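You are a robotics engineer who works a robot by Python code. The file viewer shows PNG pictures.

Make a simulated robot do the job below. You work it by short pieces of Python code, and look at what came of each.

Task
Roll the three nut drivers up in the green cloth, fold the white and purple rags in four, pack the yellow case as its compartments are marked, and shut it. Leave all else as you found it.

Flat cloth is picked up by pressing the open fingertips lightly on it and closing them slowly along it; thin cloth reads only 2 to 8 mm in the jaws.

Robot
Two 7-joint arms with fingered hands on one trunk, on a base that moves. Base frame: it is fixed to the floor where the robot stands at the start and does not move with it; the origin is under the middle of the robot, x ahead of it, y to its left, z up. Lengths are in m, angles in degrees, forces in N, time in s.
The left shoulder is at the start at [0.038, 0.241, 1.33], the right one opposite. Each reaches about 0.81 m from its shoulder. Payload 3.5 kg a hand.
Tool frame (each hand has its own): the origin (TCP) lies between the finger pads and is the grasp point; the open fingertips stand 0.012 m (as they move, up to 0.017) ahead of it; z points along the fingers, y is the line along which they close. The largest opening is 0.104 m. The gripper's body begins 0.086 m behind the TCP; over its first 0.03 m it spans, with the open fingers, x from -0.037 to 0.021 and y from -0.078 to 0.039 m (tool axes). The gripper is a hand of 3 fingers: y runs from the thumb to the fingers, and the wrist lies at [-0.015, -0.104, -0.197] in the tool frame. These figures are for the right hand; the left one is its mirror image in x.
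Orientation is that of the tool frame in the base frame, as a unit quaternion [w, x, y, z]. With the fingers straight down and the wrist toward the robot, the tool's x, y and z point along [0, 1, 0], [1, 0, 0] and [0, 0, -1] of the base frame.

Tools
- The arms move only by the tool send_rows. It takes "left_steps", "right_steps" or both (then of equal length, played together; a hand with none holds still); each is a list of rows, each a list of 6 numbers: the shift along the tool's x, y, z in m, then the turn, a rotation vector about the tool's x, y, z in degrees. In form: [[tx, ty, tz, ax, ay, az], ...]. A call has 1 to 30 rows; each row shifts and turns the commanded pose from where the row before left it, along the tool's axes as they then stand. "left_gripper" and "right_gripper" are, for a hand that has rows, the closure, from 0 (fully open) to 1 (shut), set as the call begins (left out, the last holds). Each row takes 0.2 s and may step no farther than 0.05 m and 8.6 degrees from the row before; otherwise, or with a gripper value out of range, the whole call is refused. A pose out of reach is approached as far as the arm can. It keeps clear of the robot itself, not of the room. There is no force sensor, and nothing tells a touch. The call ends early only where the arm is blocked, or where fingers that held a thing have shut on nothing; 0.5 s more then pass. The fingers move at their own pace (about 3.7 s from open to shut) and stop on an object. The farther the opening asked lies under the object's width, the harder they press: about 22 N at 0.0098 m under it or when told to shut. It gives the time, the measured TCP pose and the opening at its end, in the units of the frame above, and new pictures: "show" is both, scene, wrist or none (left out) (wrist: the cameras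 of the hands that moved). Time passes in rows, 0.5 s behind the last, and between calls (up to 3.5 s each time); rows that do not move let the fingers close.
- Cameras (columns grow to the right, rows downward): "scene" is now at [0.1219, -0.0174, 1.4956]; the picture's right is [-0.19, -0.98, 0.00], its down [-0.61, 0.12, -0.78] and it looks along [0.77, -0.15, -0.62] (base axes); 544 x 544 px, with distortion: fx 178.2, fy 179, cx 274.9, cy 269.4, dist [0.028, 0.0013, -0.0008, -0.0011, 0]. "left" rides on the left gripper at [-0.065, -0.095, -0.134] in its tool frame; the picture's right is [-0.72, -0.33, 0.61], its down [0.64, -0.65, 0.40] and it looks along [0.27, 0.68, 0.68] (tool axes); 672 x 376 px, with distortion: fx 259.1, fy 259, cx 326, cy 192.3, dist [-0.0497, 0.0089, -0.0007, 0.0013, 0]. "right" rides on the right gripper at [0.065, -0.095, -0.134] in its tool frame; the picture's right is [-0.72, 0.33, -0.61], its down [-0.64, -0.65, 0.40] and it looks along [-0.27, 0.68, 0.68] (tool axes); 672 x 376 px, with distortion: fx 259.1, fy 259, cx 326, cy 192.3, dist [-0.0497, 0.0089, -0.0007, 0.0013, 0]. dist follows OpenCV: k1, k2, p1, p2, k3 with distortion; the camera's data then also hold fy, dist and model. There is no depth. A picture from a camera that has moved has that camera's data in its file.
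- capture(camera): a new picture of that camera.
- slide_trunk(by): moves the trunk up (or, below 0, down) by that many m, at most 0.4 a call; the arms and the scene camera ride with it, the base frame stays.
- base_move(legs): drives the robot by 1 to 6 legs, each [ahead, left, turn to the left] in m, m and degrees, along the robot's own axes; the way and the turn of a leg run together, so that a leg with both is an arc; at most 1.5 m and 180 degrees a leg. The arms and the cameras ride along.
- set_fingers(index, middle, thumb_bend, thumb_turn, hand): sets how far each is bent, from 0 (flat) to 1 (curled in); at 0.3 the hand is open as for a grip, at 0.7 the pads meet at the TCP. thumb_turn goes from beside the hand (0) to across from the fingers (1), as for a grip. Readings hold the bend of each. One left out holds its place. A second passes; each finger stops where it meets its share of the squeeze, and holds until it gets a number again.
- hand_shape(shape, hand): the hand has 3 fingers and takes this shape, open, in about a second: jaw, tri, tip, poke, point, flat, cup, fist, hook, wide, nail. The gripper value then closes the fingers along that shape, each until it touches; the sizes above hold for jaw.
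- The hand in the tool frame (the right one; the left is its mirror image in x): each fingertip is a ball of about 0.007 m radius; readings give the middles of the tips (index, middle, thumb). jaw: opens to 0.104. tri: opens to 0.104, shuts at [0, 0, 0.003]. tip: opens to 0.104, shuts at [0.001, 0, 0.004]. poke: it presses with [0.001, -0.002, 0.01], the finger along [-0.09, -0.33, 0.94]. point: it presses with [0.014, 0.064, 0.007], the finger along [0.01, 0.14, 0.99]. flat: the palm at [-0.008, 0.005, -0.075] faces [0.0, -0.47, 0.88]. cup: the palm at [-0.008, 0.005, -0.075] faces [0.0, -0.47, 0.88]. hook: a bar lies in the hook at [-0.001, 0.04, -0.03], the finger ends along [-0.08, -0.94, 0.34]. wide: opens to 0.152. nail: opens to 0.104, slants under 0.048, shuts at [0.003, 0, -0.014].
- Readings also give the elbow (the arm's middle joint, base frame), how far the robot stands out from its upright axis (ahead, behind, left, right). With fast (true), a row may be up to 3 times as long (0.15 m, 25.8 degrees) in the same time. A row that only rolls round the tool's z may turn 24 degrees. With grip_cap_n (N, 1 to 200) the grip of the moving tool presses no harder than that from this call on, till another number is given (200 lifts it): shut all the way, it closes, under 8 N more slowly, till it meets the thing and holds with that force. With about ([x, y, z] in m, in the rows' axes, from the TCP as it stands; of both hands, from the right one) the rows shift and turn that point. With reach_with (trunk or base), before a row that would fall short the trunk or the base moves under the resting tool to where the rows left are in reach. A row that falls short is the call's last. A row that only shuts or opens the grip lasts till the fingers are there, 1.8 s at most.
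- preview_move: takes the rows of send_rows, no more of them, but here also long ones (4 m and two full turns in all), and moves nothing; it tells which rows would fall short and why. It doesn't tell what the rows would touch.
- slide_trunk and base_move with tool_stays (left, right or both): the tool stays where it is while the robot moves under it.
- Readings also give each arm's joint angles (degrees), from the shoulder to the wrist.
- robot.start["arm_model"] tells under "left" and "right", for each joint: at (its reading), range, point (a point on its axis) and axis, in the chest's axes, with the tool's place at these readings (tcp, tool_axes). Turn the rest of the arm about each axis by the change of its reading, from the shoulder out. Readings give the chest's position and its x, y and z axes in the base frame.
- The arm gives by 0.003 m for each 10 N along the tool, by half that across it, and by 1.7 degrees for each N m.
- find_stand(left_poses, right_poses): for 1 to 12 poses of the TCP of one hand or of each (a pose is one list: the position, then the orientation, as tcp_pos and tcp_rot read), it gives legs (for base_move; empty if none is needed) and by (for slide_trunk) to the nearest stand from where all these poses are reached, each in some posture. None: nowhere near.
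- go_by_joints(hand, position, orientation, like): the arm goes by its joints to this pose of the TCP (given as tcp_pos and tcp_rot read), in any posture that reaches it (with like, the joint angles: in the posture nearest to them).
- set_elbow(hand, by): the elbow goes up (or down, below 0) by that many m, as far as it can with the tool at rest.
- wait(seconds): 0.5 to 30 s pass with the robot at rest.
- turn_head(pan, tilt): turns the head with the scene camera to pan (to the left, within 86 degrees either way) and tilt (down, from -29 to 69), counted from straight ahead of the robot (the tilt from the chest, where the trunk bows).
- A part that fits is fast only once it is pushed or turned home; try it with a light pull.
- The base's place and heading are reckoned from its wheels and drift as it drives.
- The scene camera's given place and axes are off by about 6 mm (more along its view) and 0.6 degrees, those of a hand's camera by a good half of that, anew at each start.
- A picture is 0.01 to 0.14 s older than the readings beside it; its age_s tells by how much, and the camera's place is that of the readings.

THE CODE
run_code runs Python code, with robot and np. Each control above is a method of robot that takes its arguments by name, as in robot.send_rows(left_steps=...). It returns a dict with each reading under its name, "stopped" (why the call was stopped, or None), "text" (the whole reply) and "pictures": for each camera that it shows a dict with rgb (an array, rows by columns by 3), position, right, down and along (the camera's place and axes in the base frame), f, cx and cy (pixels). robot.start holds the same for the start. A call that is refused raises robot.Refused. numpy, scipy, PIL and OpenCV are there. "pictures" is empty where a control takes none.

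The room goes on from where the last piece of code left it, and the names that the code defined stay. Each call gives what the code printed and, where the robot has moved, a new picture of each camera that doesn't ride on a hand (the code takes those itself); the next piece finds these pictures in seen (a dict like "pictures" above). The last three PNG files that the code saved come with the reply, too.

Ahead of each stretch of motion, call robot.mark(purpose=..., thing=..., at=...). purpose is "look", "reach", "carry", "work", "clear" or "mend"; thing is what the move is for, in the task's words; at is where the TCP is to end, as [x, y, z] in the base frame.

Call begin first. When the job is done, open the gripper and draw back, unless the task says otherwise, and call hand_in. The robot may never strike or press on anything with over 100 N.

Request:
begin()

```text
The code runs in /workdir/runs/start0.
t: 0.0
left_tcp_pos: [0.4007, 0.0854, 1.057]
left_tcp_rot: [-0.001, 0.706, 0.708, 0.001]
left_opening: 0.1037
left_shape: jaw
left_bend: [0.3, 0.3, 0.3, 0.97]
left_fingertips: [[-0.0057, 0.0574, 0.0024], [0.0109, 0.0591, 0.0039], [0.0002, -0.0596, 0.0026]]
left_joint angles: [71.3, 32.6, -84.7, 128.6, 34.6, -97.5, 89.6]
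left_elbow: [0.289, 0.379, 1.234]
right_tcp_pos: [0.3544, -0.2738, 1.0365]
right_tcp_rot: [0.001, 0.707, 0.707, -0.001]
right_opening: 0.1036
right_shape: jaw
right_bend: [0.3, 0.3, 0.3, 0.97]
right_fingertips: [[0.0063, 0.0582, 0.0033], [-0.0108, 0.0587, 0.0039], [0.0001, -0.0591, 0.0017]]
right_joint angles: [-0.9, 28.8, 0.7, 143.3, 22.0, -98.4, 22.5]
right_elbow: [0.049, -0.386, 1.065]
trunk travel left (down, up): [-0.425, 0.329]
robot x, y, heading: [0.001, -0.0013, 0.0]
stands out: [0.48, 0.24, 0.44, 0.46]
chest position: [0.0177, -0.0, 1.3311]
chest axes: [[0.9988, 0.0, -0.0493], [0.0, 1.0, 0.0], [0.0493, 0.0, 0.9988]]
head pan, tilt: [-11.1, 38.4]
at 0 s; pictures: scene
```

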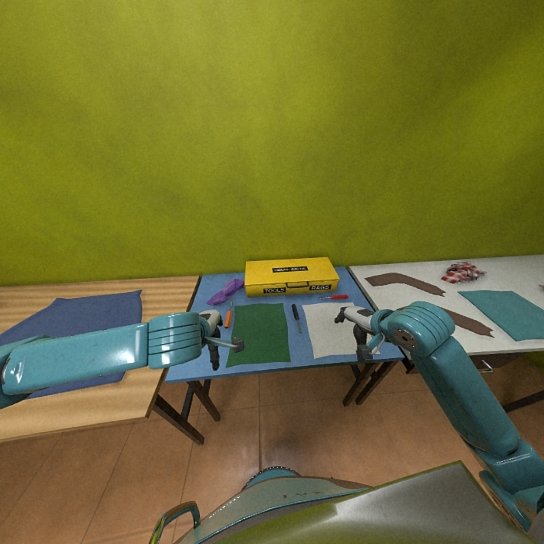

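```python
import numpy as np, cv2
from PIL import Image
print(robot.start.keys())
print({k:v for k,v in robot.start['pictures']['scene'].items() if k!='rgb'})
print(robot.start['arm_model'])
p=robot.capture(camera='scene')
print(p['text'])
im=p['pictures']['scene']['rgb']
Image.fromarray(im[230:400,170:420]).resize((1250,850),Image.LANCZOS).save('s.png')
l=robot.capture(camera='left');r=robot.capture(camera='right')
Image.fromarray(l['pictures']['left']['rgb']).resize((1344,752),Image.LANCZOS).save('l.png')
Image.fromarray(r['pictures']['right']['rgb']).resize((1344,752),Image.LANCZOS).save('r.png')
print({k:v for k,v in l['pictures']['left'].items() if k!='rgb'})
print({k:v for k,v in r['pictures']['right'].items() if k!='rgb'})
```

```text
dict_keys(['stopped', 'text', 't', 'left_tcp_pos', 'left_tcp_rot', 'left_opening', 'left_shape', 'left_bend', 'left_fingertips', 'left_joint angles', 'left_elbow', 'right_tcp_pos', 'right_tcp_rot', 'right_opening', 'right_shape', 'right_bend', 'right_fingertips', 'right_joint angles', 'right_elbow', 'trunk travel left (down, up)', 'robot x, y, heading', 'stands out', 'chest position', 'chest axes', 'head pan, tilt', 'pictures', 'arm_model'])
{'position': array([ 0.1219, -0.0174,  1.4956]), 'right': array([-0.1918, -0.9814,  0.    ]), 'down': array([-0.6096,  0.1192, -0.7837]), 'along': array([ 0.7692, -0.1504, -0.6211]), 'f': 178.2, 'cx': 274.9, 'cy': 269.4, 'fy': 179.0, 'dist': array([ 0.028 ,  0.0013, -0.0008, -0.0011,  0.    ]), 'model': 'radial', 'age_s': 0.031}
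{'left': {'at': [71.28, 32.63, -84.68, 128.61, 34.57, -97.48, 89.64], 'range': [[-66.0, 170.0], [-23.0, 147.0], [-147.0, 147.0], [2.0, 144.0], [-164.0, 164.0], [-115.0, 115.0], [-172.0, 172.0]], 'point': [[0.02, 0.1735, 0.0], [0.02, 0.2405, 0.0], [0.0922, 0.2893, -0.0245], [0.276, 0.3791, -0.084], [0.2967, 0.2878, -0.0824], [0.2821, 0.1, -0.063], [0.3173, 0.1001, -0.1053]], 'axis': [[0.0, -1.0, 0.0], [0.321, 0.0, 0.9471], [-0.7976, -0.5392, 0.2703], [-0.2723, -0.078, -0.959], [0.0772, 0.9917, -0.1026], [-0.7685, -0.0064, -0.6399], [-0.6399, -0.002, 0.7685]], 'slides': [False, False, False, False, False, False, False], 'tcp': [0.396, 0.0854, -0.255], 'tool_axes': [[-0.0014, 1.0, 0.0015], [0.9988, 0.0014, 0.0485], [0.0485, 0.0015, -0.9988]]}, 'right': {'at': [-0.91, 28.76, 0.68, 143.35, 22.04, -98.39, 22.52], 'range': [[-66.0, 170.0], [-23.0, 147.0], [-147.0, 147.0], [2.0, 144.0], [-164.0, 164.0], [-115.0, 115.0], [-172.0, 172.0]], 'point': [[0.02, -0.1735, 0.0], [0.02, -0.2405, 0.0], [0.0187, -0.2841, -0.0793], [0.0445, -0.3859, -0.2647], [0.1215, -0.3606, -0.2178], [0.2366, -0.2887, -0.0859], [0.2719, -0.2888, -0.1281]], 'axis': [[0.0, -1.0, 0.0], [-0.9999, 0.0, 0.0159], [-0.014, -0.4811, -0.8766], [-0.0043, -0.8766, 0.4812], [0.6081, 0.3797, 0.6971], [0.294, -0.9235, 0.2466], [0.6408, -0.001, -0.7677]], 'slides': [False, False, False, False, False, False, False], 'tcp': [0.3507, -0.2739, -0.2777], 'tool_axes': [[0.0, 1.0, -0.0013], [0.9988, 0.0, 0.0497], [0.0497, -0.0013, -0.9988]]}}
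taken
{'position': array([0.3062, 0.0201, 1.1919]), 'right': array([-0.3267, -0.7195, -0.613 ]), 'down': array([-0.6536,  0.6404, -0.4033]), 'along': array([ 0.6827,  0.2689, -0.6795]), 'f': 259.1, 'cx': 326.0, 'cy': 192.3, 'fy': 259.0, 'dist': array([-0.0497,  0.0089, -0.0007,  0.0013,  0.    ]), 'model': 'radial', 'age_s': 0.04}
{'position': array([ 0.2592, -0.2089,  1.1718]), 'right': array([ 0.3257, -0.7177,  0.6154]), 'down': array([-0.6533, -0.6414, -0.4022]), 'along': array([ 0.6834, -0.2711, -0.6778]), 'f': 259.1, 'cx': 326.0, 'cy': 192.3, 'fy': 259.0, 'dist': array([-0.0497,  0.0089, -0.0007,  0.0013,  0.    ]), 'model': 'radial', 'age_s': 0.024}
at 0 s; pictures: s.png, l.png, r.png
```

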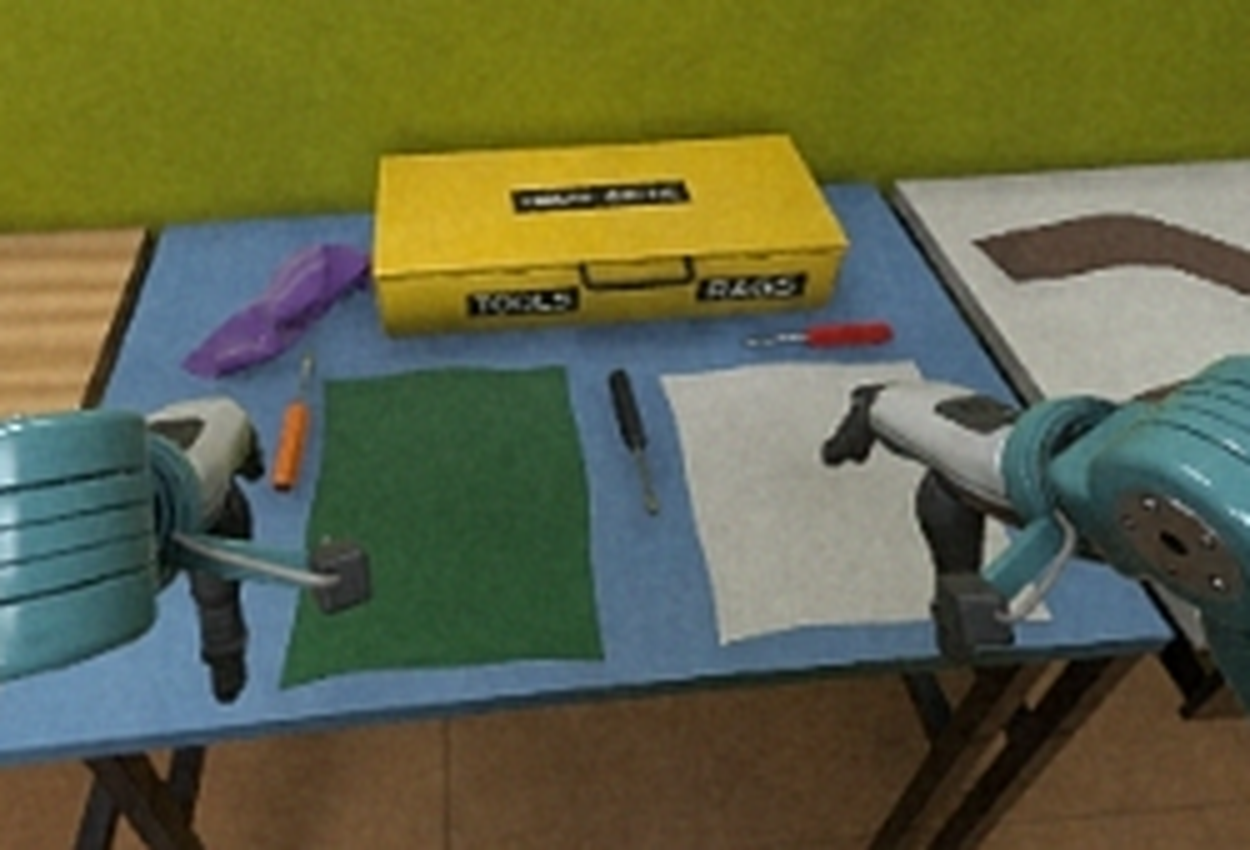

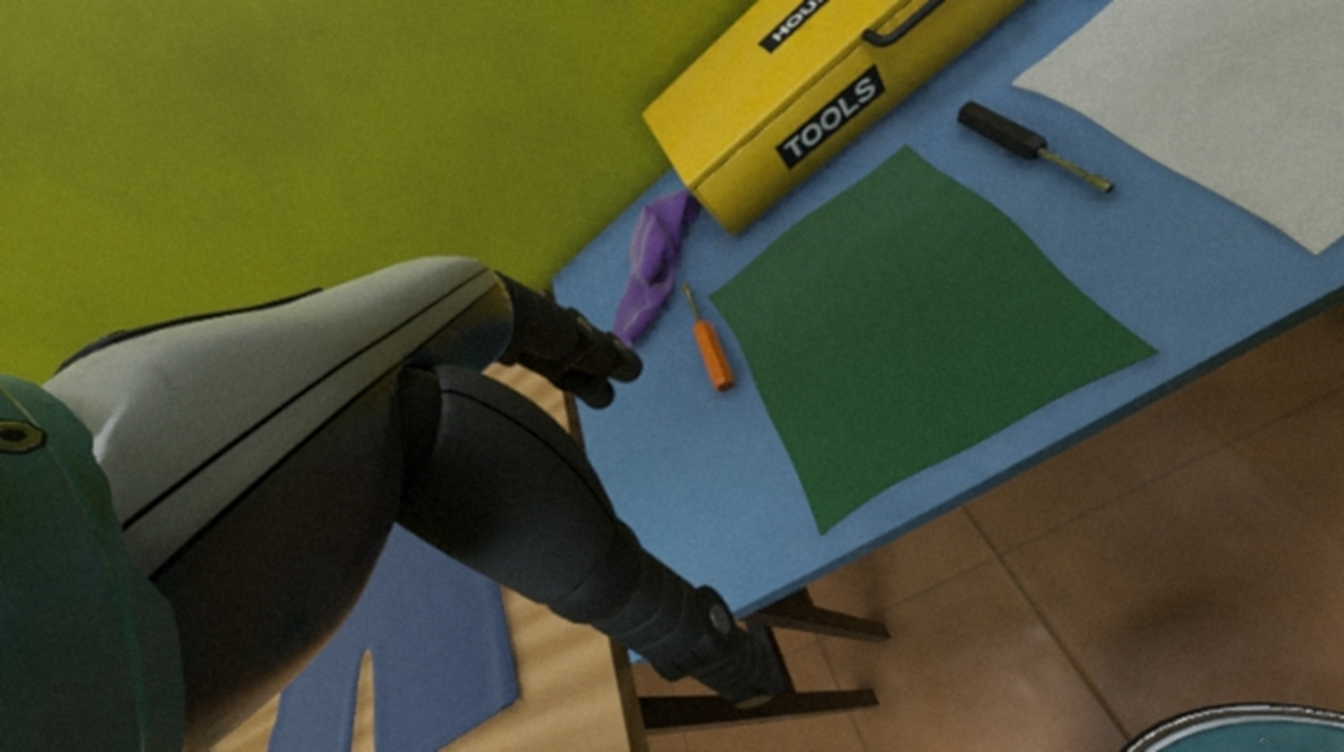

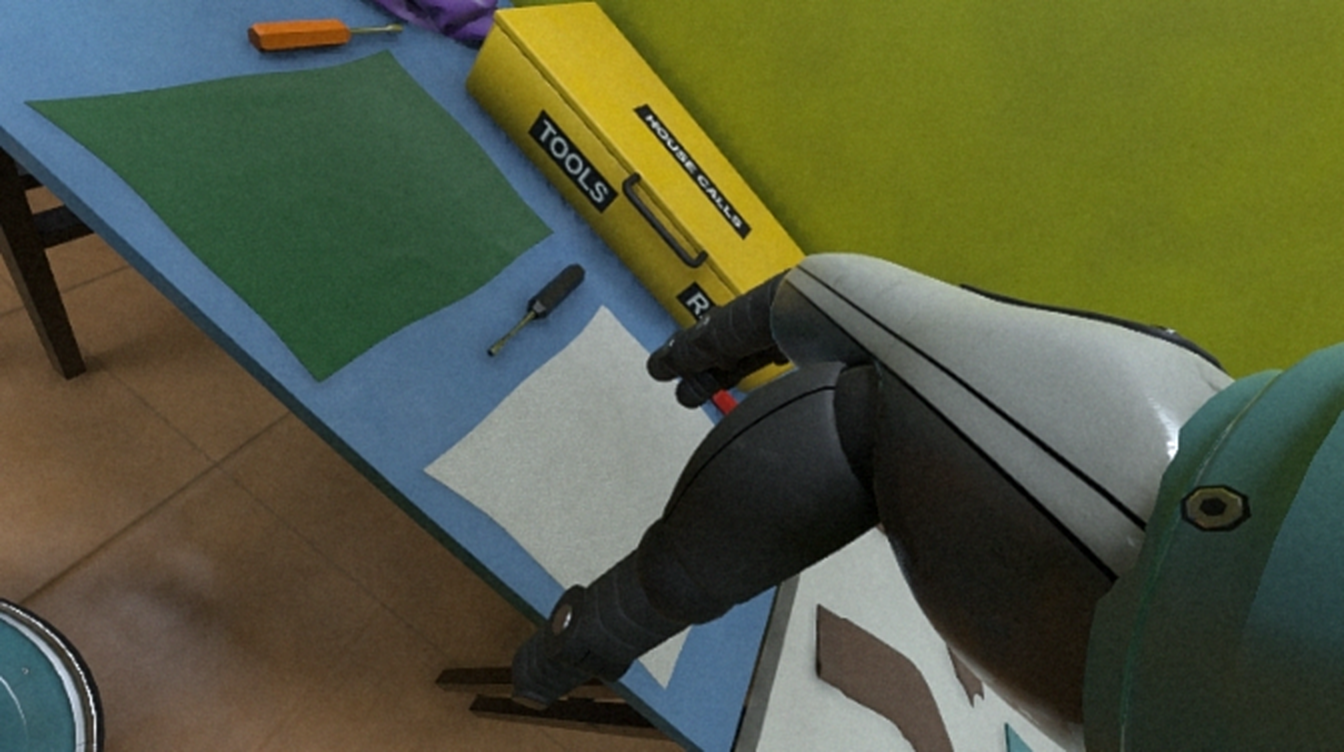

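```python
from scipy.spatial.transform import Rotation as Rot
def Kd(c):
    return np.array([[c['f'],0,c['cx']],[0,c['fy'],c['cy']],[0,0,1.]]),np.array(c['dist'],float)
def Rc(c):
    M=np.array([c['right'],c['down'],c['along']],float).T
    u,s,vt=np.linalg.svd(M);return u@vt
def ray(c,uv):
    K,d=Kd(c)
    n=cv2.undistortPointsIter(np.array([[uv]],float),K,d,None,None,(3,50,1e-9))[0,0]
    v=Rc(c)@np.array([n[0],n[1],1.]);return np.array(c['position'],float),v/np.linalg.norm(v)
def onz(c,uv,z):
    o,v=ray(c,uv);return o+v*(z-o[2])/v[2]
def proj(c,P):
    P=np.atleast_2d(np.array(P,float));K,d=Kd(c)
    Q=(P-np.array(c['position']))@Rc(c)
    x=Q[:,0]/Q[:,2];y=Q[:,1]/Q[:,2];r2=x*x+y*y
    k=1+d[0]*r2+d[1]*r2*r2+d[4]*r2**3
    xd=x*k+2*d[2]*x*y+d[3]*(r2+2*x*x);yd=y*k+d[2]*(r2+2*y*y)+2*d[3]*x*y
    uv=np.c_[xd*K[0,0]+K[0,2],yd*K[1,1]+K[1,2]]
    uv[Q[:,2]<0.01]=-1e4
    return uv
def tri(obs):
    A=np.zeros((3,3));b=np.zeros(3);rs=[]
    for c,uv in obs:
        o,v=ray(c,uv);M=np.eye(3)-np.outer(v,v);A+=M;b+=M@o;rs.append((o,M))
    P=np.linalg.solve(A,b)
    return P.round(4),[round(float(np.linalg.norm(M@(P-o))),4) for o,M in rs]
def ortho(c,z,xr=(0.3,1.05),yr=(-0.7,0.5),s=1000,grid=0.05,name=None):
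    # picture: up = +x, left = +y
    H=int((xr[1]-xr[0])*s);W=int((yr[1]-yr[0])*s)
    X=xr[1]-(np.arange(H)+.5)/s;Y=yr[1]-(np.arange(W)+.5)/s
    YY,XX=np.meshgrid(Y,X)
    uv=proj(c,np.c_[XX.ravel(),YY.ravel(),np.full(XX.size,z)]).astype(np.float32)
    o=cv2.remap(np.ascontiguousarray(c['rgb']),uv[:,0].reshape(H,W),uv[:,1].reshape(H,W),cv2.INTER_CUBIC)
    if grid:
        ov=o.copy()
        for x in np.arange(np.ceil(xr[0]/grid)*grid,xr[1],grid):
            r=int((xr[1]-x)*s);cv2.line(ov,(0,r),(W,r),(255,255,255),1)
        for y in np.arange(np.ceil(yr[0]/grid)*grid,yr[1],grid):
            q=int((yr[1]-y)*s);cv2.line(ov,(q,0),(q,H),(255,255,255),1)
        o=cv2.addWeighted(ov,.25,o,.75,0)
        for x in np.arange(np.ceil(xr[0]/grid)*grid,xr[1],grid):
            r=int((xr[1]-x)*s);cv2.putText(o,'%.2f'%x,(2,r+4),0,.42,(255,255,0),1,cv2.LINE_AA)
        for y in np.arange(np.ceil(yr[0]/grid)*grid,yr[1],grid):
            q=int((yr[1]-y)*s);cv2.putText(o,'%.2f'%y,(q-16,12),0,.38,(255,255,0),1,cv2.LINE_AA)
    if name: Image.fromarray(o).save(name)
    return o
S0=p['pictures']['scene'];L0=l['pictures']['left'];R0=r['pictures']['right']
def sc(u,v): return ((u+.5)/5-.5+170,(v+.5)/5-.5+230)
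def h2(u,v): return ((u+.5)/2-.5,(v+.5)/2-.5)
pts={'g near left':((281,689),(822,535),(24,102)),'g near right':((604,658),(1159,351),(319,381)),'g far right':((565,366),(907,144),(554,233)),'g far left':((325,380),(709,295),(388,50)),
'w near left':((722,644),(1317,253),(423,470)),'w far left':((661,377),(1012,84),(604,305)),'black tip':((653,512),(1110,189),(490,353)),
'case top FL':((374,274),(690,186),(497,12)),'case bottom FL':((386,337),(735,235),(466,86)),}
for k,(a,b,c) in pts.items():
    print(k,tri([(S0,sc(*a)),(L0,h2(*b)),(R0,h2(*c))]),tri([(L0,h2(*b)),(R0,h2(*c))]))
```

```text
g near left (array([0.4547, 0.106 , 0.7939]), [0.0035, 0.0042, 0.0011]) (array([0.4572, 0.1078, 0.7924]), [0.0024, 0.0024])
g near right (array([ 0.4269, -0.1372,  0.7936]), [0.0011, 0.0026, 0.0017]) (array([ 0.4274, -0.1369,  0.7939]), [0.0021, 0.0021])
g far right (array([ 0.7181, -0.1763,  0.7921]), [0.0031, 0.0037, 0.0019]) (array([ 0.7212, -0.1778,  0.7909]), [0.0025, 0.0025])
g far left (array([0.7443, 0.0664, 0.7971]), [0.0036, 0.0042, 0.0014]) (array([0.7483, 0.0665, 0.7958]), [0.0025, 0.0025])
w near left (array([ 0.4213, -0.2306,  0.7908]), [0.0015, 0.0033, 0.0021]) (array([ 0.4217, -0.2302,  0.7915]), [0.0027, 0.0027])
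w far left (array([ 0.6862, -0.2673,  0.7915]), [0.0025, 0.0032, 0.0009]) (array([ 0.6901, -0.2687,  0.7894]), [0.0018, 0.0018])
black tip (array([ 0.5352, -0.2111,  0.799 ]), [0.001, 0.0029, 0.002]) (array([ 0.5357, -0.2114,  0.799 ]), [0.0025, 0.0025])
case top FL (array([0.7893, 0.0045, 0.8883]), [0.0033, 0.0024, 0.0015]) (array([0.7922, 0.0037, 0.8879]), [0.0011, 0.0011])
case bottom FL (array([0.7906, 0.0014, 0.7979]), [0.0044, 0.0035, 0.0019]) (array([0.7961, 0.001 , 0.796 ]), [0.0015, 0.0015])
at 0 s; pictures: none, as the robot has not moved
```

```python
ZT=0.791
ortho(S0,ZT,xr=(0.3,1.2),name='s.png');ortho(L0,ZT,xr=(0.3,1.2),name='l.png');ortho(R0,ZT,xr=(0.3,1.2),name='r.png')
```

```text
at 0 s; pictures: s.png, l.png, r.png
```

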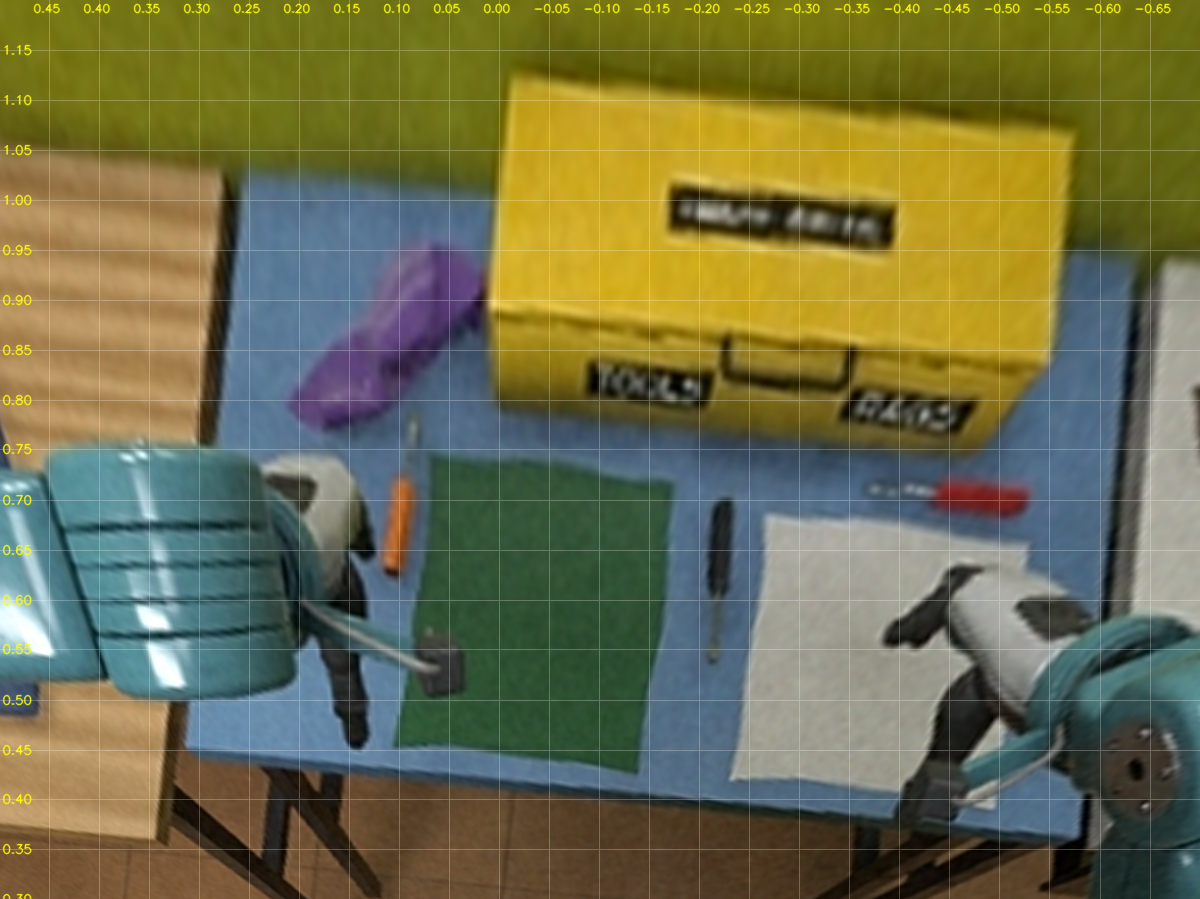

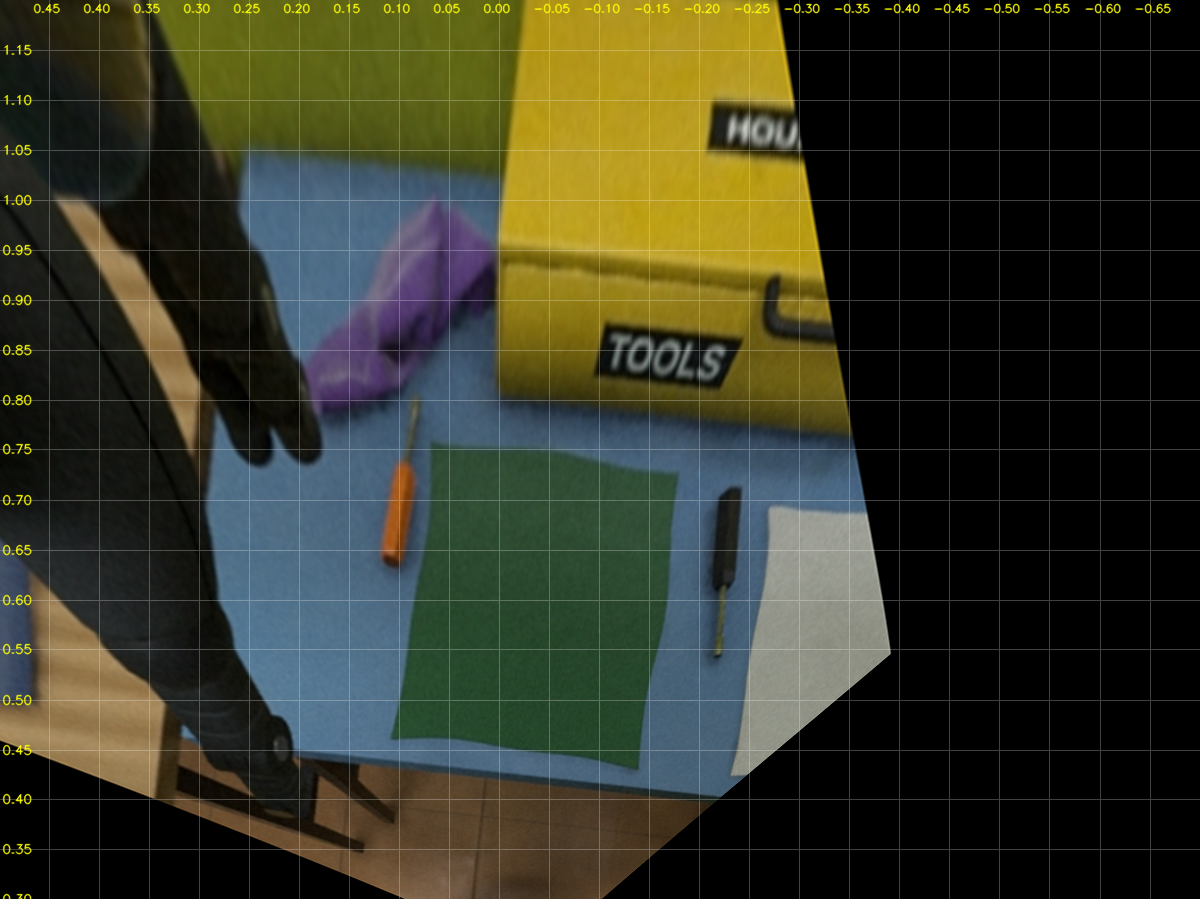

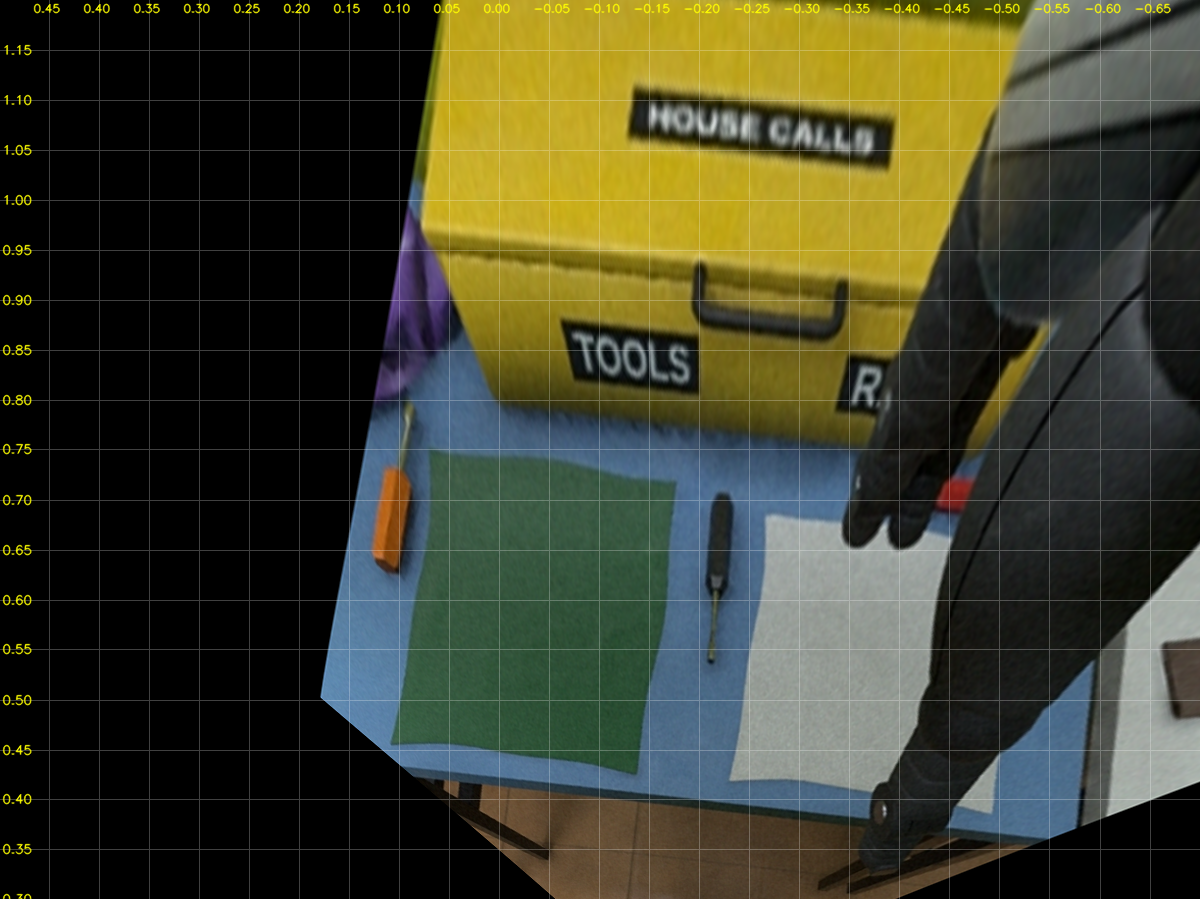

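```python
def q2R(q): return Rot.from_quat([q[1],q[2],q[3],q[0]]).as_matrix()
def R2q(R):
    q=Rot.from_matrix(R).as_quat();return [float(q[3]),float(q[0]),float(q[1]),float(q[2])]
RD=np.array([[0,1,0],[1,0,0],[0,0,-1.]]).T
def Rz(a): return Rot.from_euler('z',a,degrees=True).as_matrix()
def Ry(a): return Rot.from_euler('y',a,degrees=True).as_matrix()
def Rx(a): return Rot.from_euler('x',a,degrees=True).as_matrix()
def ori(yaw=0,pitch=0,roll=0):
    # yaw about z; pitch>0: fingertips point forward (tool y direction); roll about the closing line
    return Rz(yaw)@Ry(-pitch)@Rx(roll)@RD
def pose(p,R): return [float(x) for x in p]+R2q(R)
print(robot.find_stand(left_poses=[pose((0.67,0.1,0.8),ori(-90)),pose((0.5,0,0.8),ori(-6)),pose((0.72,0.05,0.8),ori(-6)),pose((0.85,0.12,0.8),ori(-6))],
  right_poses=[pose((0.65,-0.22,0.8),ori(85)),pose((0.7,-0.48,0.8),ori(0)),pose((0.45,-0.13,0.8),ori(-6)),pose((0.86,-0.38,0.82),ori(-6))])['text'])
Image.fromarray(S0['rgb']).resize((1088,1088),Image.LANCZOS).save('s.png')
print(robot.start['text'])
```

```text
legs: None
by: None
t: 0.0
left_tcp_pos: [0.4007, 0.0854, 1.057]
left_tcp_rot: [-0.001, 0.706, 0.708, 0.001]
left_opening: 0.1037
left_shape: jaw
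left_bend: [0.3, 0.3, 0.3, 0.97]
left_fingertips: [[-0.0057, 0.0574, 0.0024], [0.0109, 0.0591, 0.0039], [0.0002, -0.0596, 0.0026]]
left_joint angles: [71.3, 32.6, -84.7, 128.6, 34.6, -97.5, 89.6]
left_elbow: [0.289, 0.379, 1.234]
right_tcp_pos: [0.3544, -0.2738, 1.0365]
right_tcp_rot: [0.001, 0.707, 0.707, -0.001]
right_opening: 0.1036
right_shape: jaw
right_bend: [0.3, 0.3, 0.3, 0.97]
right_fingertips: [[0.0063, 0.0582, 0.0033], [-0.0108, 0.0587, 0.0039], [0.0001, -0.0591, 0.0017]]
right_joint angles: [-0.9, 28.8, 0.7, 143.3, 22.0, -98.4, 22.5]
right_elbow: [0.049, -0.386, 1.065]
trunk travel left (down, up): [-0.425, 0.329]
robot x, y, heading: [0.001, -0.0013, 0.0]
stands out: [0.48, 0.24, 0.44, 0.46]
chest position: [0.0177, -0.0, 1.3311]
chest axes: [[0.9988, 0.0, -0.0493], [0.0, 1.0, 0.0], [0.0493, 0.0, 0.9988]]
head pan, tilt: [-11.1, 38.4]
at 0 s; pictures: scene, s.png
```

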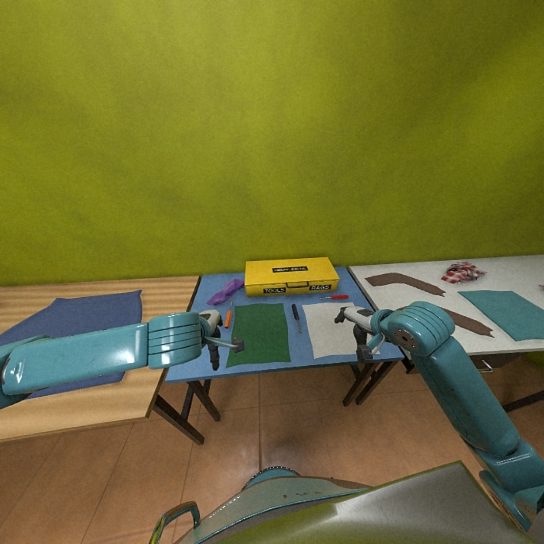

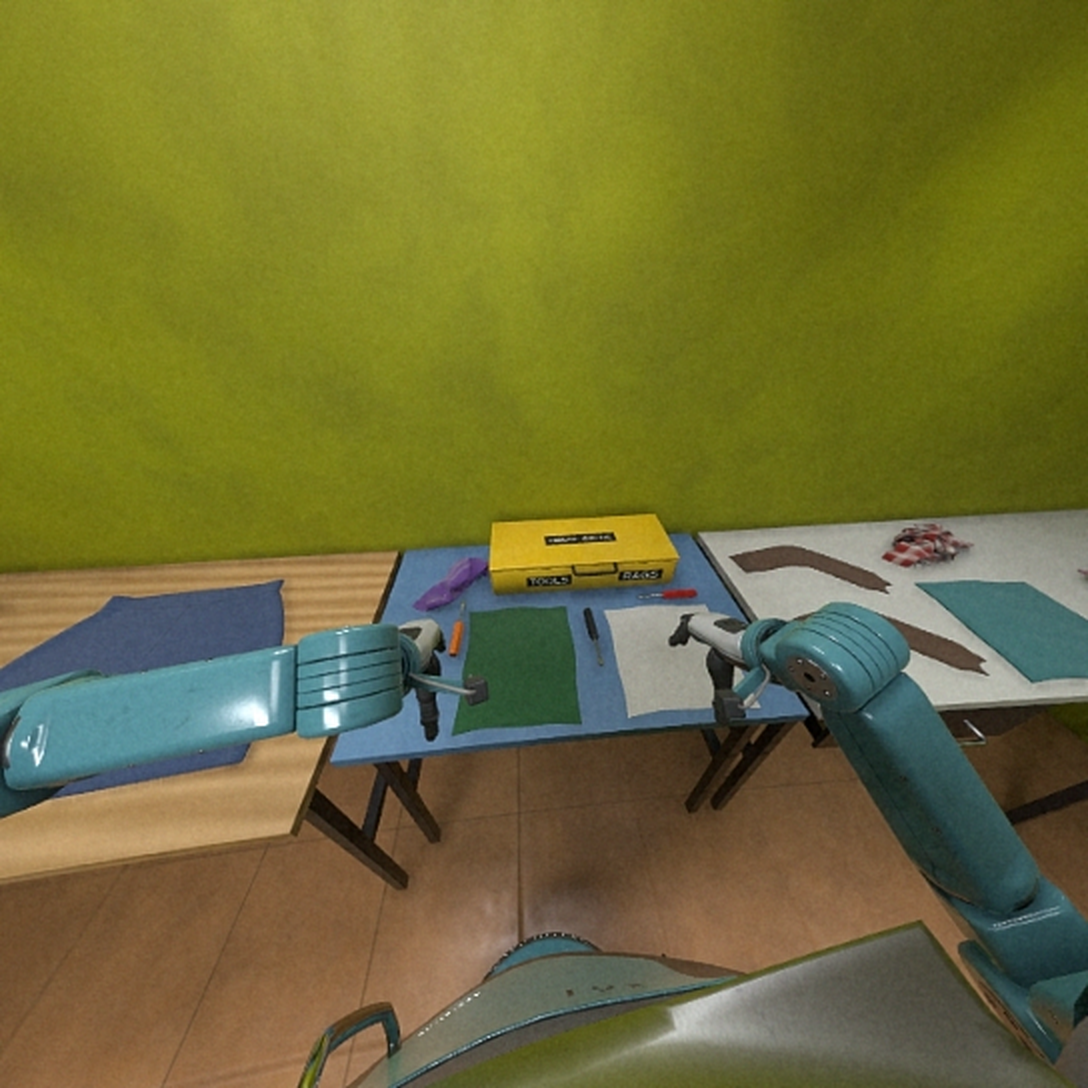

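```python
from scipy.optimize import least_squares
AM=robot.start['arm_model']
def rotv(a,t):
    K=np.array([[0,-a[2],a[1]],[a[2],0,-a[0]],[-a[1],a[0],0]]);return np.eye(3)+np.sin(t)*K+(1-np.cos(t))*K@K
def orth(M):
    u,s,vt=np.linalg.svd(M);return u@vt
_AM={h:dict(at=np.array(AM[h]['at']),pt=np.array(AM[h]['point']),ax=np.array([np.array(a)/np.linalg.norm(a) for a in AM[h]['axis']]),tcp=np.array(AM[h]['tcp']),R=orth(np.array(AM[h]['tool_axes']).T),rg=np.array(AM[h]['range'])) for h in('left','right')}
def fk(h,q,full=False):
    m=_AM[h];R=np.eye(3);t=np.zeros(3);P=[];A=[]
    for i in range(7):
        P.append(R@m['pt'][i]+t);A.append(R@m['ax'][i])
        Ri=rotv(m['ax'][i],np.radians(q[i]-m['at'][i]));ti=m['pt'][i]-Ri@m['pt'][i]
        t=R@ti+t;R=R@Ri
    if full: return R@m['tcp']+t,R@m['R'],np.array(P),np.array(A)
    return R@m['tcp']+t,R@m['R']
def chest(st): return np.array(st['chest position']),orth(np.array(st['chest axes']).T)
def ik(h,p,R,ch,q0,it=60,marg=3):
    cp,cR=ch;pt=cR.T@(np.array(p)-cp);Rt=cR.T@R;q=np.array(q0,float);rg=_AM[h]['rg']
    for k in range(it):
        a,B,P,A=fk(h,q,True)
        e=np.r_[pt-a,0.3*Rot.from_matrix(Rt@B.T).as_rotvec()]
        if np.linalg.norm(e)<2e-4:break
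        J=np.r_[np.cross(A,a-P).T,0.3*A.T]
        act=np.ones(7)
        for _ in range(3):
            Jm=J*act;dq=np.degrees(Jm.T@np.linalg.solve(Jm@Jm.T+2e-4*np.eye(6),e))
            bad=((q<=rg[:,0]+marg+1e-6)&(dq<0))|((q>=rg[:,1]-marg-1e-6)&(dq>0))
            if not bad.any():break
            act[bad]=0
        s=np.abs(dq).max()
        if s>15:dq*=15/s
        q=np.clip(q+dq,rg[:,0]+marg,rg[:,1]-marg)
    return q,np.linalg.norm(e)
st=robot.start
for h in('left','right'):
    cp,cR=chest(st);a,B=fk(h,st[h+'_joint angles']);print(cR@a+cp,R2q(cR@B))
    a,B,P,A=fk(h,st[h+'_joint angles'],True)
    print('upper',np.linalg.norm(P[3]-P[1]),'fore',np.linalg.norm(P[5]-P[3]),'wrist in tool',B.T@(P[5]-a),B.T@(P[6]-a),'last axis',B.T@A[6])
for nm,lp,rp in [('drivers',[pose((0.67,0.1,0.8),ori(-90))],[pose((0.65,-0.22,0.8),ori(85)),pose((0.7,-0.48,0.8),ori(0))]),
 ('green',[pose((0.47,0.07,0.8),ori(-6)),pose((0.72,0.03,0.8),ori(-6))],[pose((0.45,-0.11,0.8),ori(-6)),pose((0.70,-0.14,0.8),ori(-6))]),
 ('white',[pose((0.44,-0.25,0.8),ori(-6)),pose((0.67,-0.28,0.8),ori(-6))],[pose((0.41,-0.48,0.8),ori(-6)),pose((0.64,-0.51,0.8),ori(-6))]),
 ('purple',[pose((0.85,0.12,0.8),ori(-6))],None),('case',None,[pose((0.86,-0.38,0.82),ori(-6))])]:
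    kw={}
    if lp:kw['left_poses']=lp
    if rp:kw['right_poses']=rp
    print(nm,robot.find_stand(**kw)['text'].replace('\n',' '))
```

```text
[0.40053577 0.08533774 1.05685026] [-0.0012660842046989345, 0.7069193096903015, 0.7072929352147411, 0.000436363483880375]
upper 0.30298838365294717 fore 0.2799553880629291 wrist in tool [ 0.01504481 -0.10443355 -0.19727558] [ 0.01503229 -0.07132651 -0.15331807] last axis [ 4.46123073e-05 -6.01854639e-01 -7.98605655e-01]
[ 0.35442415 -0.2744855   1.03634611] [0.0009985297044237495, 0.7074150592644176, 0.7067970355257663, -0.0009420383953221578]
upper 0.302997527014746 fore 0.2798565560739757 wrist in tool [-0.01505283 -0.10442736 -0.19721417] [-0.01509689 -0.07126826 -0.15331187] last axis [1.80755443e-05 6.01858157e-01 7.98603004e-01]
drivers legs: [[0.15, 0.0, 0.0]] by: -0.2
green legs: [[0.075, -0.075, 0.0]] by: -0.2
white legs: [[0.075, -0.225, 0.0], [0.0, 0.0, -15.0]] by: -0.2
purple legs: [[0.225, 0.0, 0.0]] by: -0.2
case legs: [[0.225, -0.075, 0.0]] by: -0.2
at 0 s; pictures: scene
```

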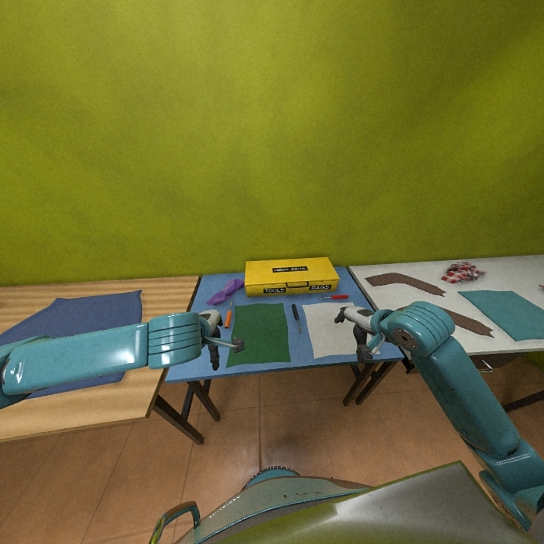

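```python
rng=np.random.default_rng(0)
def chest_at(x,y,hd,dz):
    R=Rz(hd);return np.array([x,y,0])+R@np.array([0.0177,0,1.3311+dz]),R@chest(robot.start)[1]
SEED={'left':[[40,50,-40,100,20,-60,40],[60,60,-70,90,30,-80,70],[30,30,-10,80,0,-50,0]],'right':[[40,50,-40,100,20,-60,40],[60,60,-70,90,30,-80,70],[30,30,-10,80,0,-50,0]]}
def reach(h,p,R,ch,marg=8):
    best=(None,9)
    for s in SEED[h]:
        q,e=ik(h,p,R,ch,s,it=40,marg=marg)
        if e<best[1]:best=(q,e)
        if e<1e-3:break
    return best
for h in('left','right'):print(h,fk(h,[40,50,-40,100,20,-60,40])[0],fk(h,[40,50,40,100,20,-60,40])[0])
Image.fromarray(R0['rgb'][0:50,110:220]).resize((1100,500),Image.BICUBIC).save('s.png')
Image.fromarray(L0['rgb'][35:110,465:575]).resize((1100,750),Image.BICUBIC).save('l.png')
Image.fromarray(R0['rgb'][120:190,230:310]).resize((800,700),Image.BICUBIC).save('r.png')
```

```text
left [ 0.57981504  0.34818299 -0.25269364] [0.40520654 0.70526279 0.15630555]
right [ 0.57975242 -0.34817455 -0.25265371] [ 0.40515282 -0.70529764  0.15632706]
at 0 s; pictures: s.png, l.png, r.png
```

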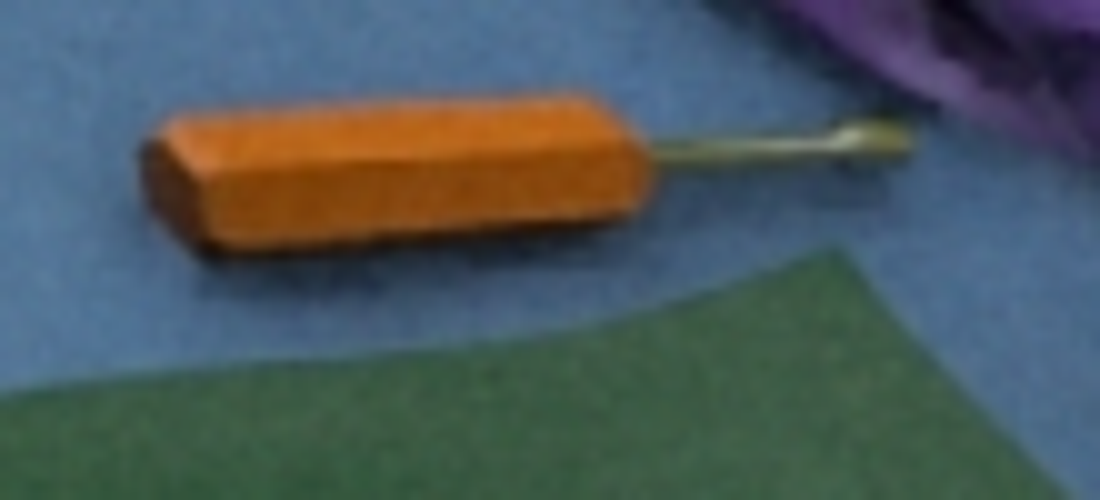

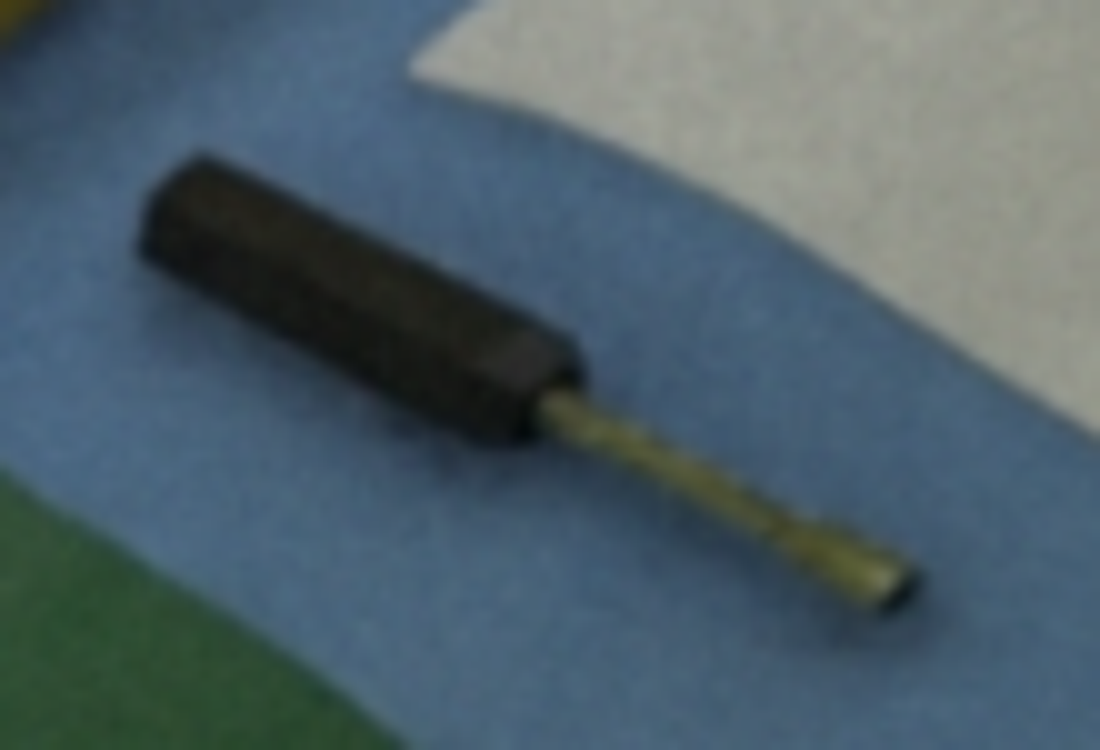

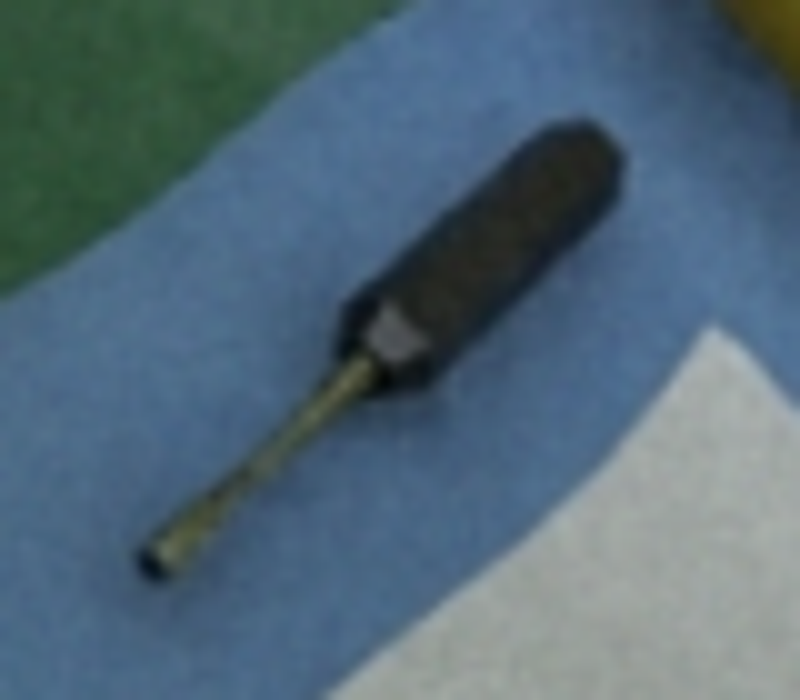

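```python
need=[('left',(0.67,0.10,0.805),ori(-97)),('left',(0.655,-0.22,0.805),ori(-94)),('right',(0.70,-0.47,0.805),ori(0)),
('right',(0.54,-0.07,0.805),ori(-6)),('left',(0.58,-0.07,0.805),ori(-6)),('left',(0.47,0.07,0.805),ori(-25)),('right',(0.45,-0.11,0.805),ori(15)),
('left',(0.61,0.05,0.82),ori(-25,-40)),('right',(0.59,-0.12,0.82),ori(15,-40)),
('left',(0.48,0.07,0.80),ori(-30,15)),('right',(0.47,-0.11,0.80),ori(18,15)),('left',(0.72,0.03,0.805),ori(-25)),('right',(0.70,-0.14,0.805),ori(15))]
for dz in(-0.1,-0.15,-0.2):
  for x in(0.08,0.12,0.16):
    for y in(-0.03,-0.08):
        ch=chest_at(x,y,-6,dz)
        es=[reach(h,p_,R_,ch,marg=12)[1] for h,p_,R_ in need]
        print(dz,x,y,[(i,round(e,3)) for i,e in enumerate(es) if e>0.002])
```

```text
-0.1 0.08 -0.03 [(0, np.float64(0.014)), (1, np.float64(0.073)), (2, np.float64(0.008)), (8, np.float64(0.014))]
-0.1 0.08 -0.08 [(0, np.float64(0.015)), (1, np.float64(0.05)), (8, np.float64(0.029))]
-0.1 0.12 -0.03 [(1, np.float64(0.048))]
-0.1 0.12 -0.08 [(1, np.float64(0.023)), (8, np.float64(0.003))]
-0.1 0.16 -0.03 [(1, np.float64(0.025))]
-0.1 0.16 -0.08 [(5, np.float64(0.01))]
-0.15 0.08 -0.03 [(1, np.float64(0.059)), (8, np.float64(0.003))]
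-0.15 0.08 -0.08 [(1, np.float64(0.036)), (8, np.float64(0.019))]
-0.15 0.12 -0.03 [(1, np.float64(0.035)), (5, np.float64(0.011)), (9, np.float64(0.008))]
-0.15 0.12 -0.08 [(1, np.float64(0.01)), (5, np.float64(0.02)), (9, np.float64(0.011))]
-0.15 0.16 -0.03 [(1, np.float64(0.012)), (5, np.float64(0.037)), (6, np.float64(0.008)), (9, np.float64(0.03)), (10, np.float64(0.002))]
-0.15 0.16 -0.08 [(5, np.float64(0.047)), (9, np.float64(0.033))]
-0.2 0.08 -0.03 [(1, np.float64(0.05)), (5, np.float64(0.007)), (9, np.float64(0.014))]
-0.2 0.08 -0.08 [(1, np.float64(0.026)), (5, np.float64(0.015)), (8, np.float64(0.012)), (9, np.float64(0.017))]
-0.2 0.12 -0.03 [(1, np.float64(0.025)), (5, np.float64(0.037)), (6, np.float64(0.006)), (9, np.float64(0.043)), (10, np.float64(0.011))]
-0.2 0.12 -0.08 [(5, np.float64(0.047)), (9, np.float64(0.046))]
-0.2 0.16 -0.03 [(1, np.float64(0.002)), (5, np.float64(0.066)), (6, np.float64(0.034)), (9, np.float64(0.07)), (10, np.float64(0.038))]
-0.2 0.16 -0.08 [(5, np.float64(0.077)), (6, np.float64(0.008)), (9, np.float64(0.071)), (10, np.float64(0.014))]
at 0 s; pictures: none, as the robot has not moved
```

```python
need[1]=('left',(0.645,-0.22,0.805),ori(-94,0,0))
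for dz in(-0.05,-0.08,-0.11):
  for x in(0.13,0.15,0.17):
    for y in(-0.05,-0.08):
        ch=chest_at(x,y,-6,dz)
        es=[reach(h,p_,R_,ch,marg=7)[1] for h,p_,R_ in need]
        print(dz,x,y,[(i,round(float(e),3)) for i,e in enumerate(es) if e>0.001])
import shutil;print(shutil.which('gcc'))
```

```text
-0.05 0.13 -0.05 [(1, 0.038)]
-0.05 0.13 -0.08 [(1, 0.03), (8, 0.005)]
-0.05 0.15 -0.05 [(1, 0.026)]
-0.05 0.15 -0.08 [(1, 0.013)]
-0.05 0.17 -0.05 [(1, 0.014)]
-0.05 0.17 -0.08 []
-0.08 0.13 -0.05 [(1, 0.028)]
-0.08 0.13 -0.08 [(1, 0.015)]
-0.08 0.15 -0.05 [(1, 0.015)]
-0.08 0.15 -0.08 [(1, 0.002)]
-0.08 0.17 -0.05 [(1, 0.003)]
-0.08 0.17 -0.08 []
-0.11 0.13 -0.05 [(1, 0.018)]
-0.11 0.13 -0.08 [(1, 0.005)]
-0.11 0.15 -0.05 [(1, 0.005)]
-0.11 0.15 -0.08 []
-0.11 0.17 -0.05 []
-0.11 0.17 -0.08 [(5, 0.001)]
None
at 0 s; pictures: none, as the robot has not moved
```

```python
robot.mark(purpose='reach',thing='nut drivers',at=[0.47,-0.39,0.93])
a=robot.base_move(legs=[[0.153,-0.071,-6]])
print(a['stopped'],a['robot x, y, heading'])
st=robot.slide_trunk(by=-0.11)
print(st['text'])
def snap(*cams):
    return [robot.capture(camera=c)['pictures'][c] for c in cams]
def up(c,name,k=2):
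    im=c['rgb'];Image.fromarray(im).resize((im.shape[1]*k,im.shape[0]*k),Image.LANCZOS).save(name)
S1,L1,R1=snap('scene','left','right')
up(L1,'l.png');up(R1,'r.png');ortho(S1,ZT,xr=(0.3,1.1),name='s.png')
```

```text
None [0.1458, -0.077, -6.1]
t: 3.9
left_tcp_pos: [0.551, -0.037, 0.9476]
left_tcp_rot: [-0.001, 0.744, 0.668, -0.001]
left_opening: 0.1037
left_shape: jaw
left_bend: [0.3, 0.3, 0.3, 0.97]
left_fingertips: [[-0.0057, 0.0574, 0.0024], [0.0109, 0.0591, 0.0039], [0.0002, -0.0596, 0.0026]]
left_joint angles: [46.5, 24.2, -57.9, 133.3, 16.5, -113.2, 66.6]
left_elbow: [0.435, 0.233, 1.01]
right_tcp_pos: [0.4711, -0.3903, 0.9088]
right_tcp_rot: [-0.021, 0.744, 0.668, -0.02]
right_opening: 0.1037
right_shape: jaw
right_bend: [0.3, 0.3, 0.3, 0.97]
right_fingertips: [[0.0063, 0.0582, 0.0033], [-0.0108, 0.0587, 0.0039], [0.0001, -0.0591, 0.0017]]
right_joint angles: [-0.7, 31.0, 0.1, 143.8, 23.1, -97.8, 24.7]
right_elbow: [0.158, -0.479, 0.959]
trunk travel left (down, up): [-0.315, 0.439]
robot x, y, heading: [0.1461, -0.0772, -6.1]
stands out: [0.48, 0.24, 0.41, 0.46]
chest position: [0.1851, -0.0837, 1.2211]
chest axes: [[0.9876, -0.1064, -0.1153], [0.1071, 0.9943, 0.0], [0.1146, -0.0123, 0.9933]]
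head pan, tilt: [-11.1, 38.4]
at 4 s; pictures: scene, l.png, r.png, s.png
```

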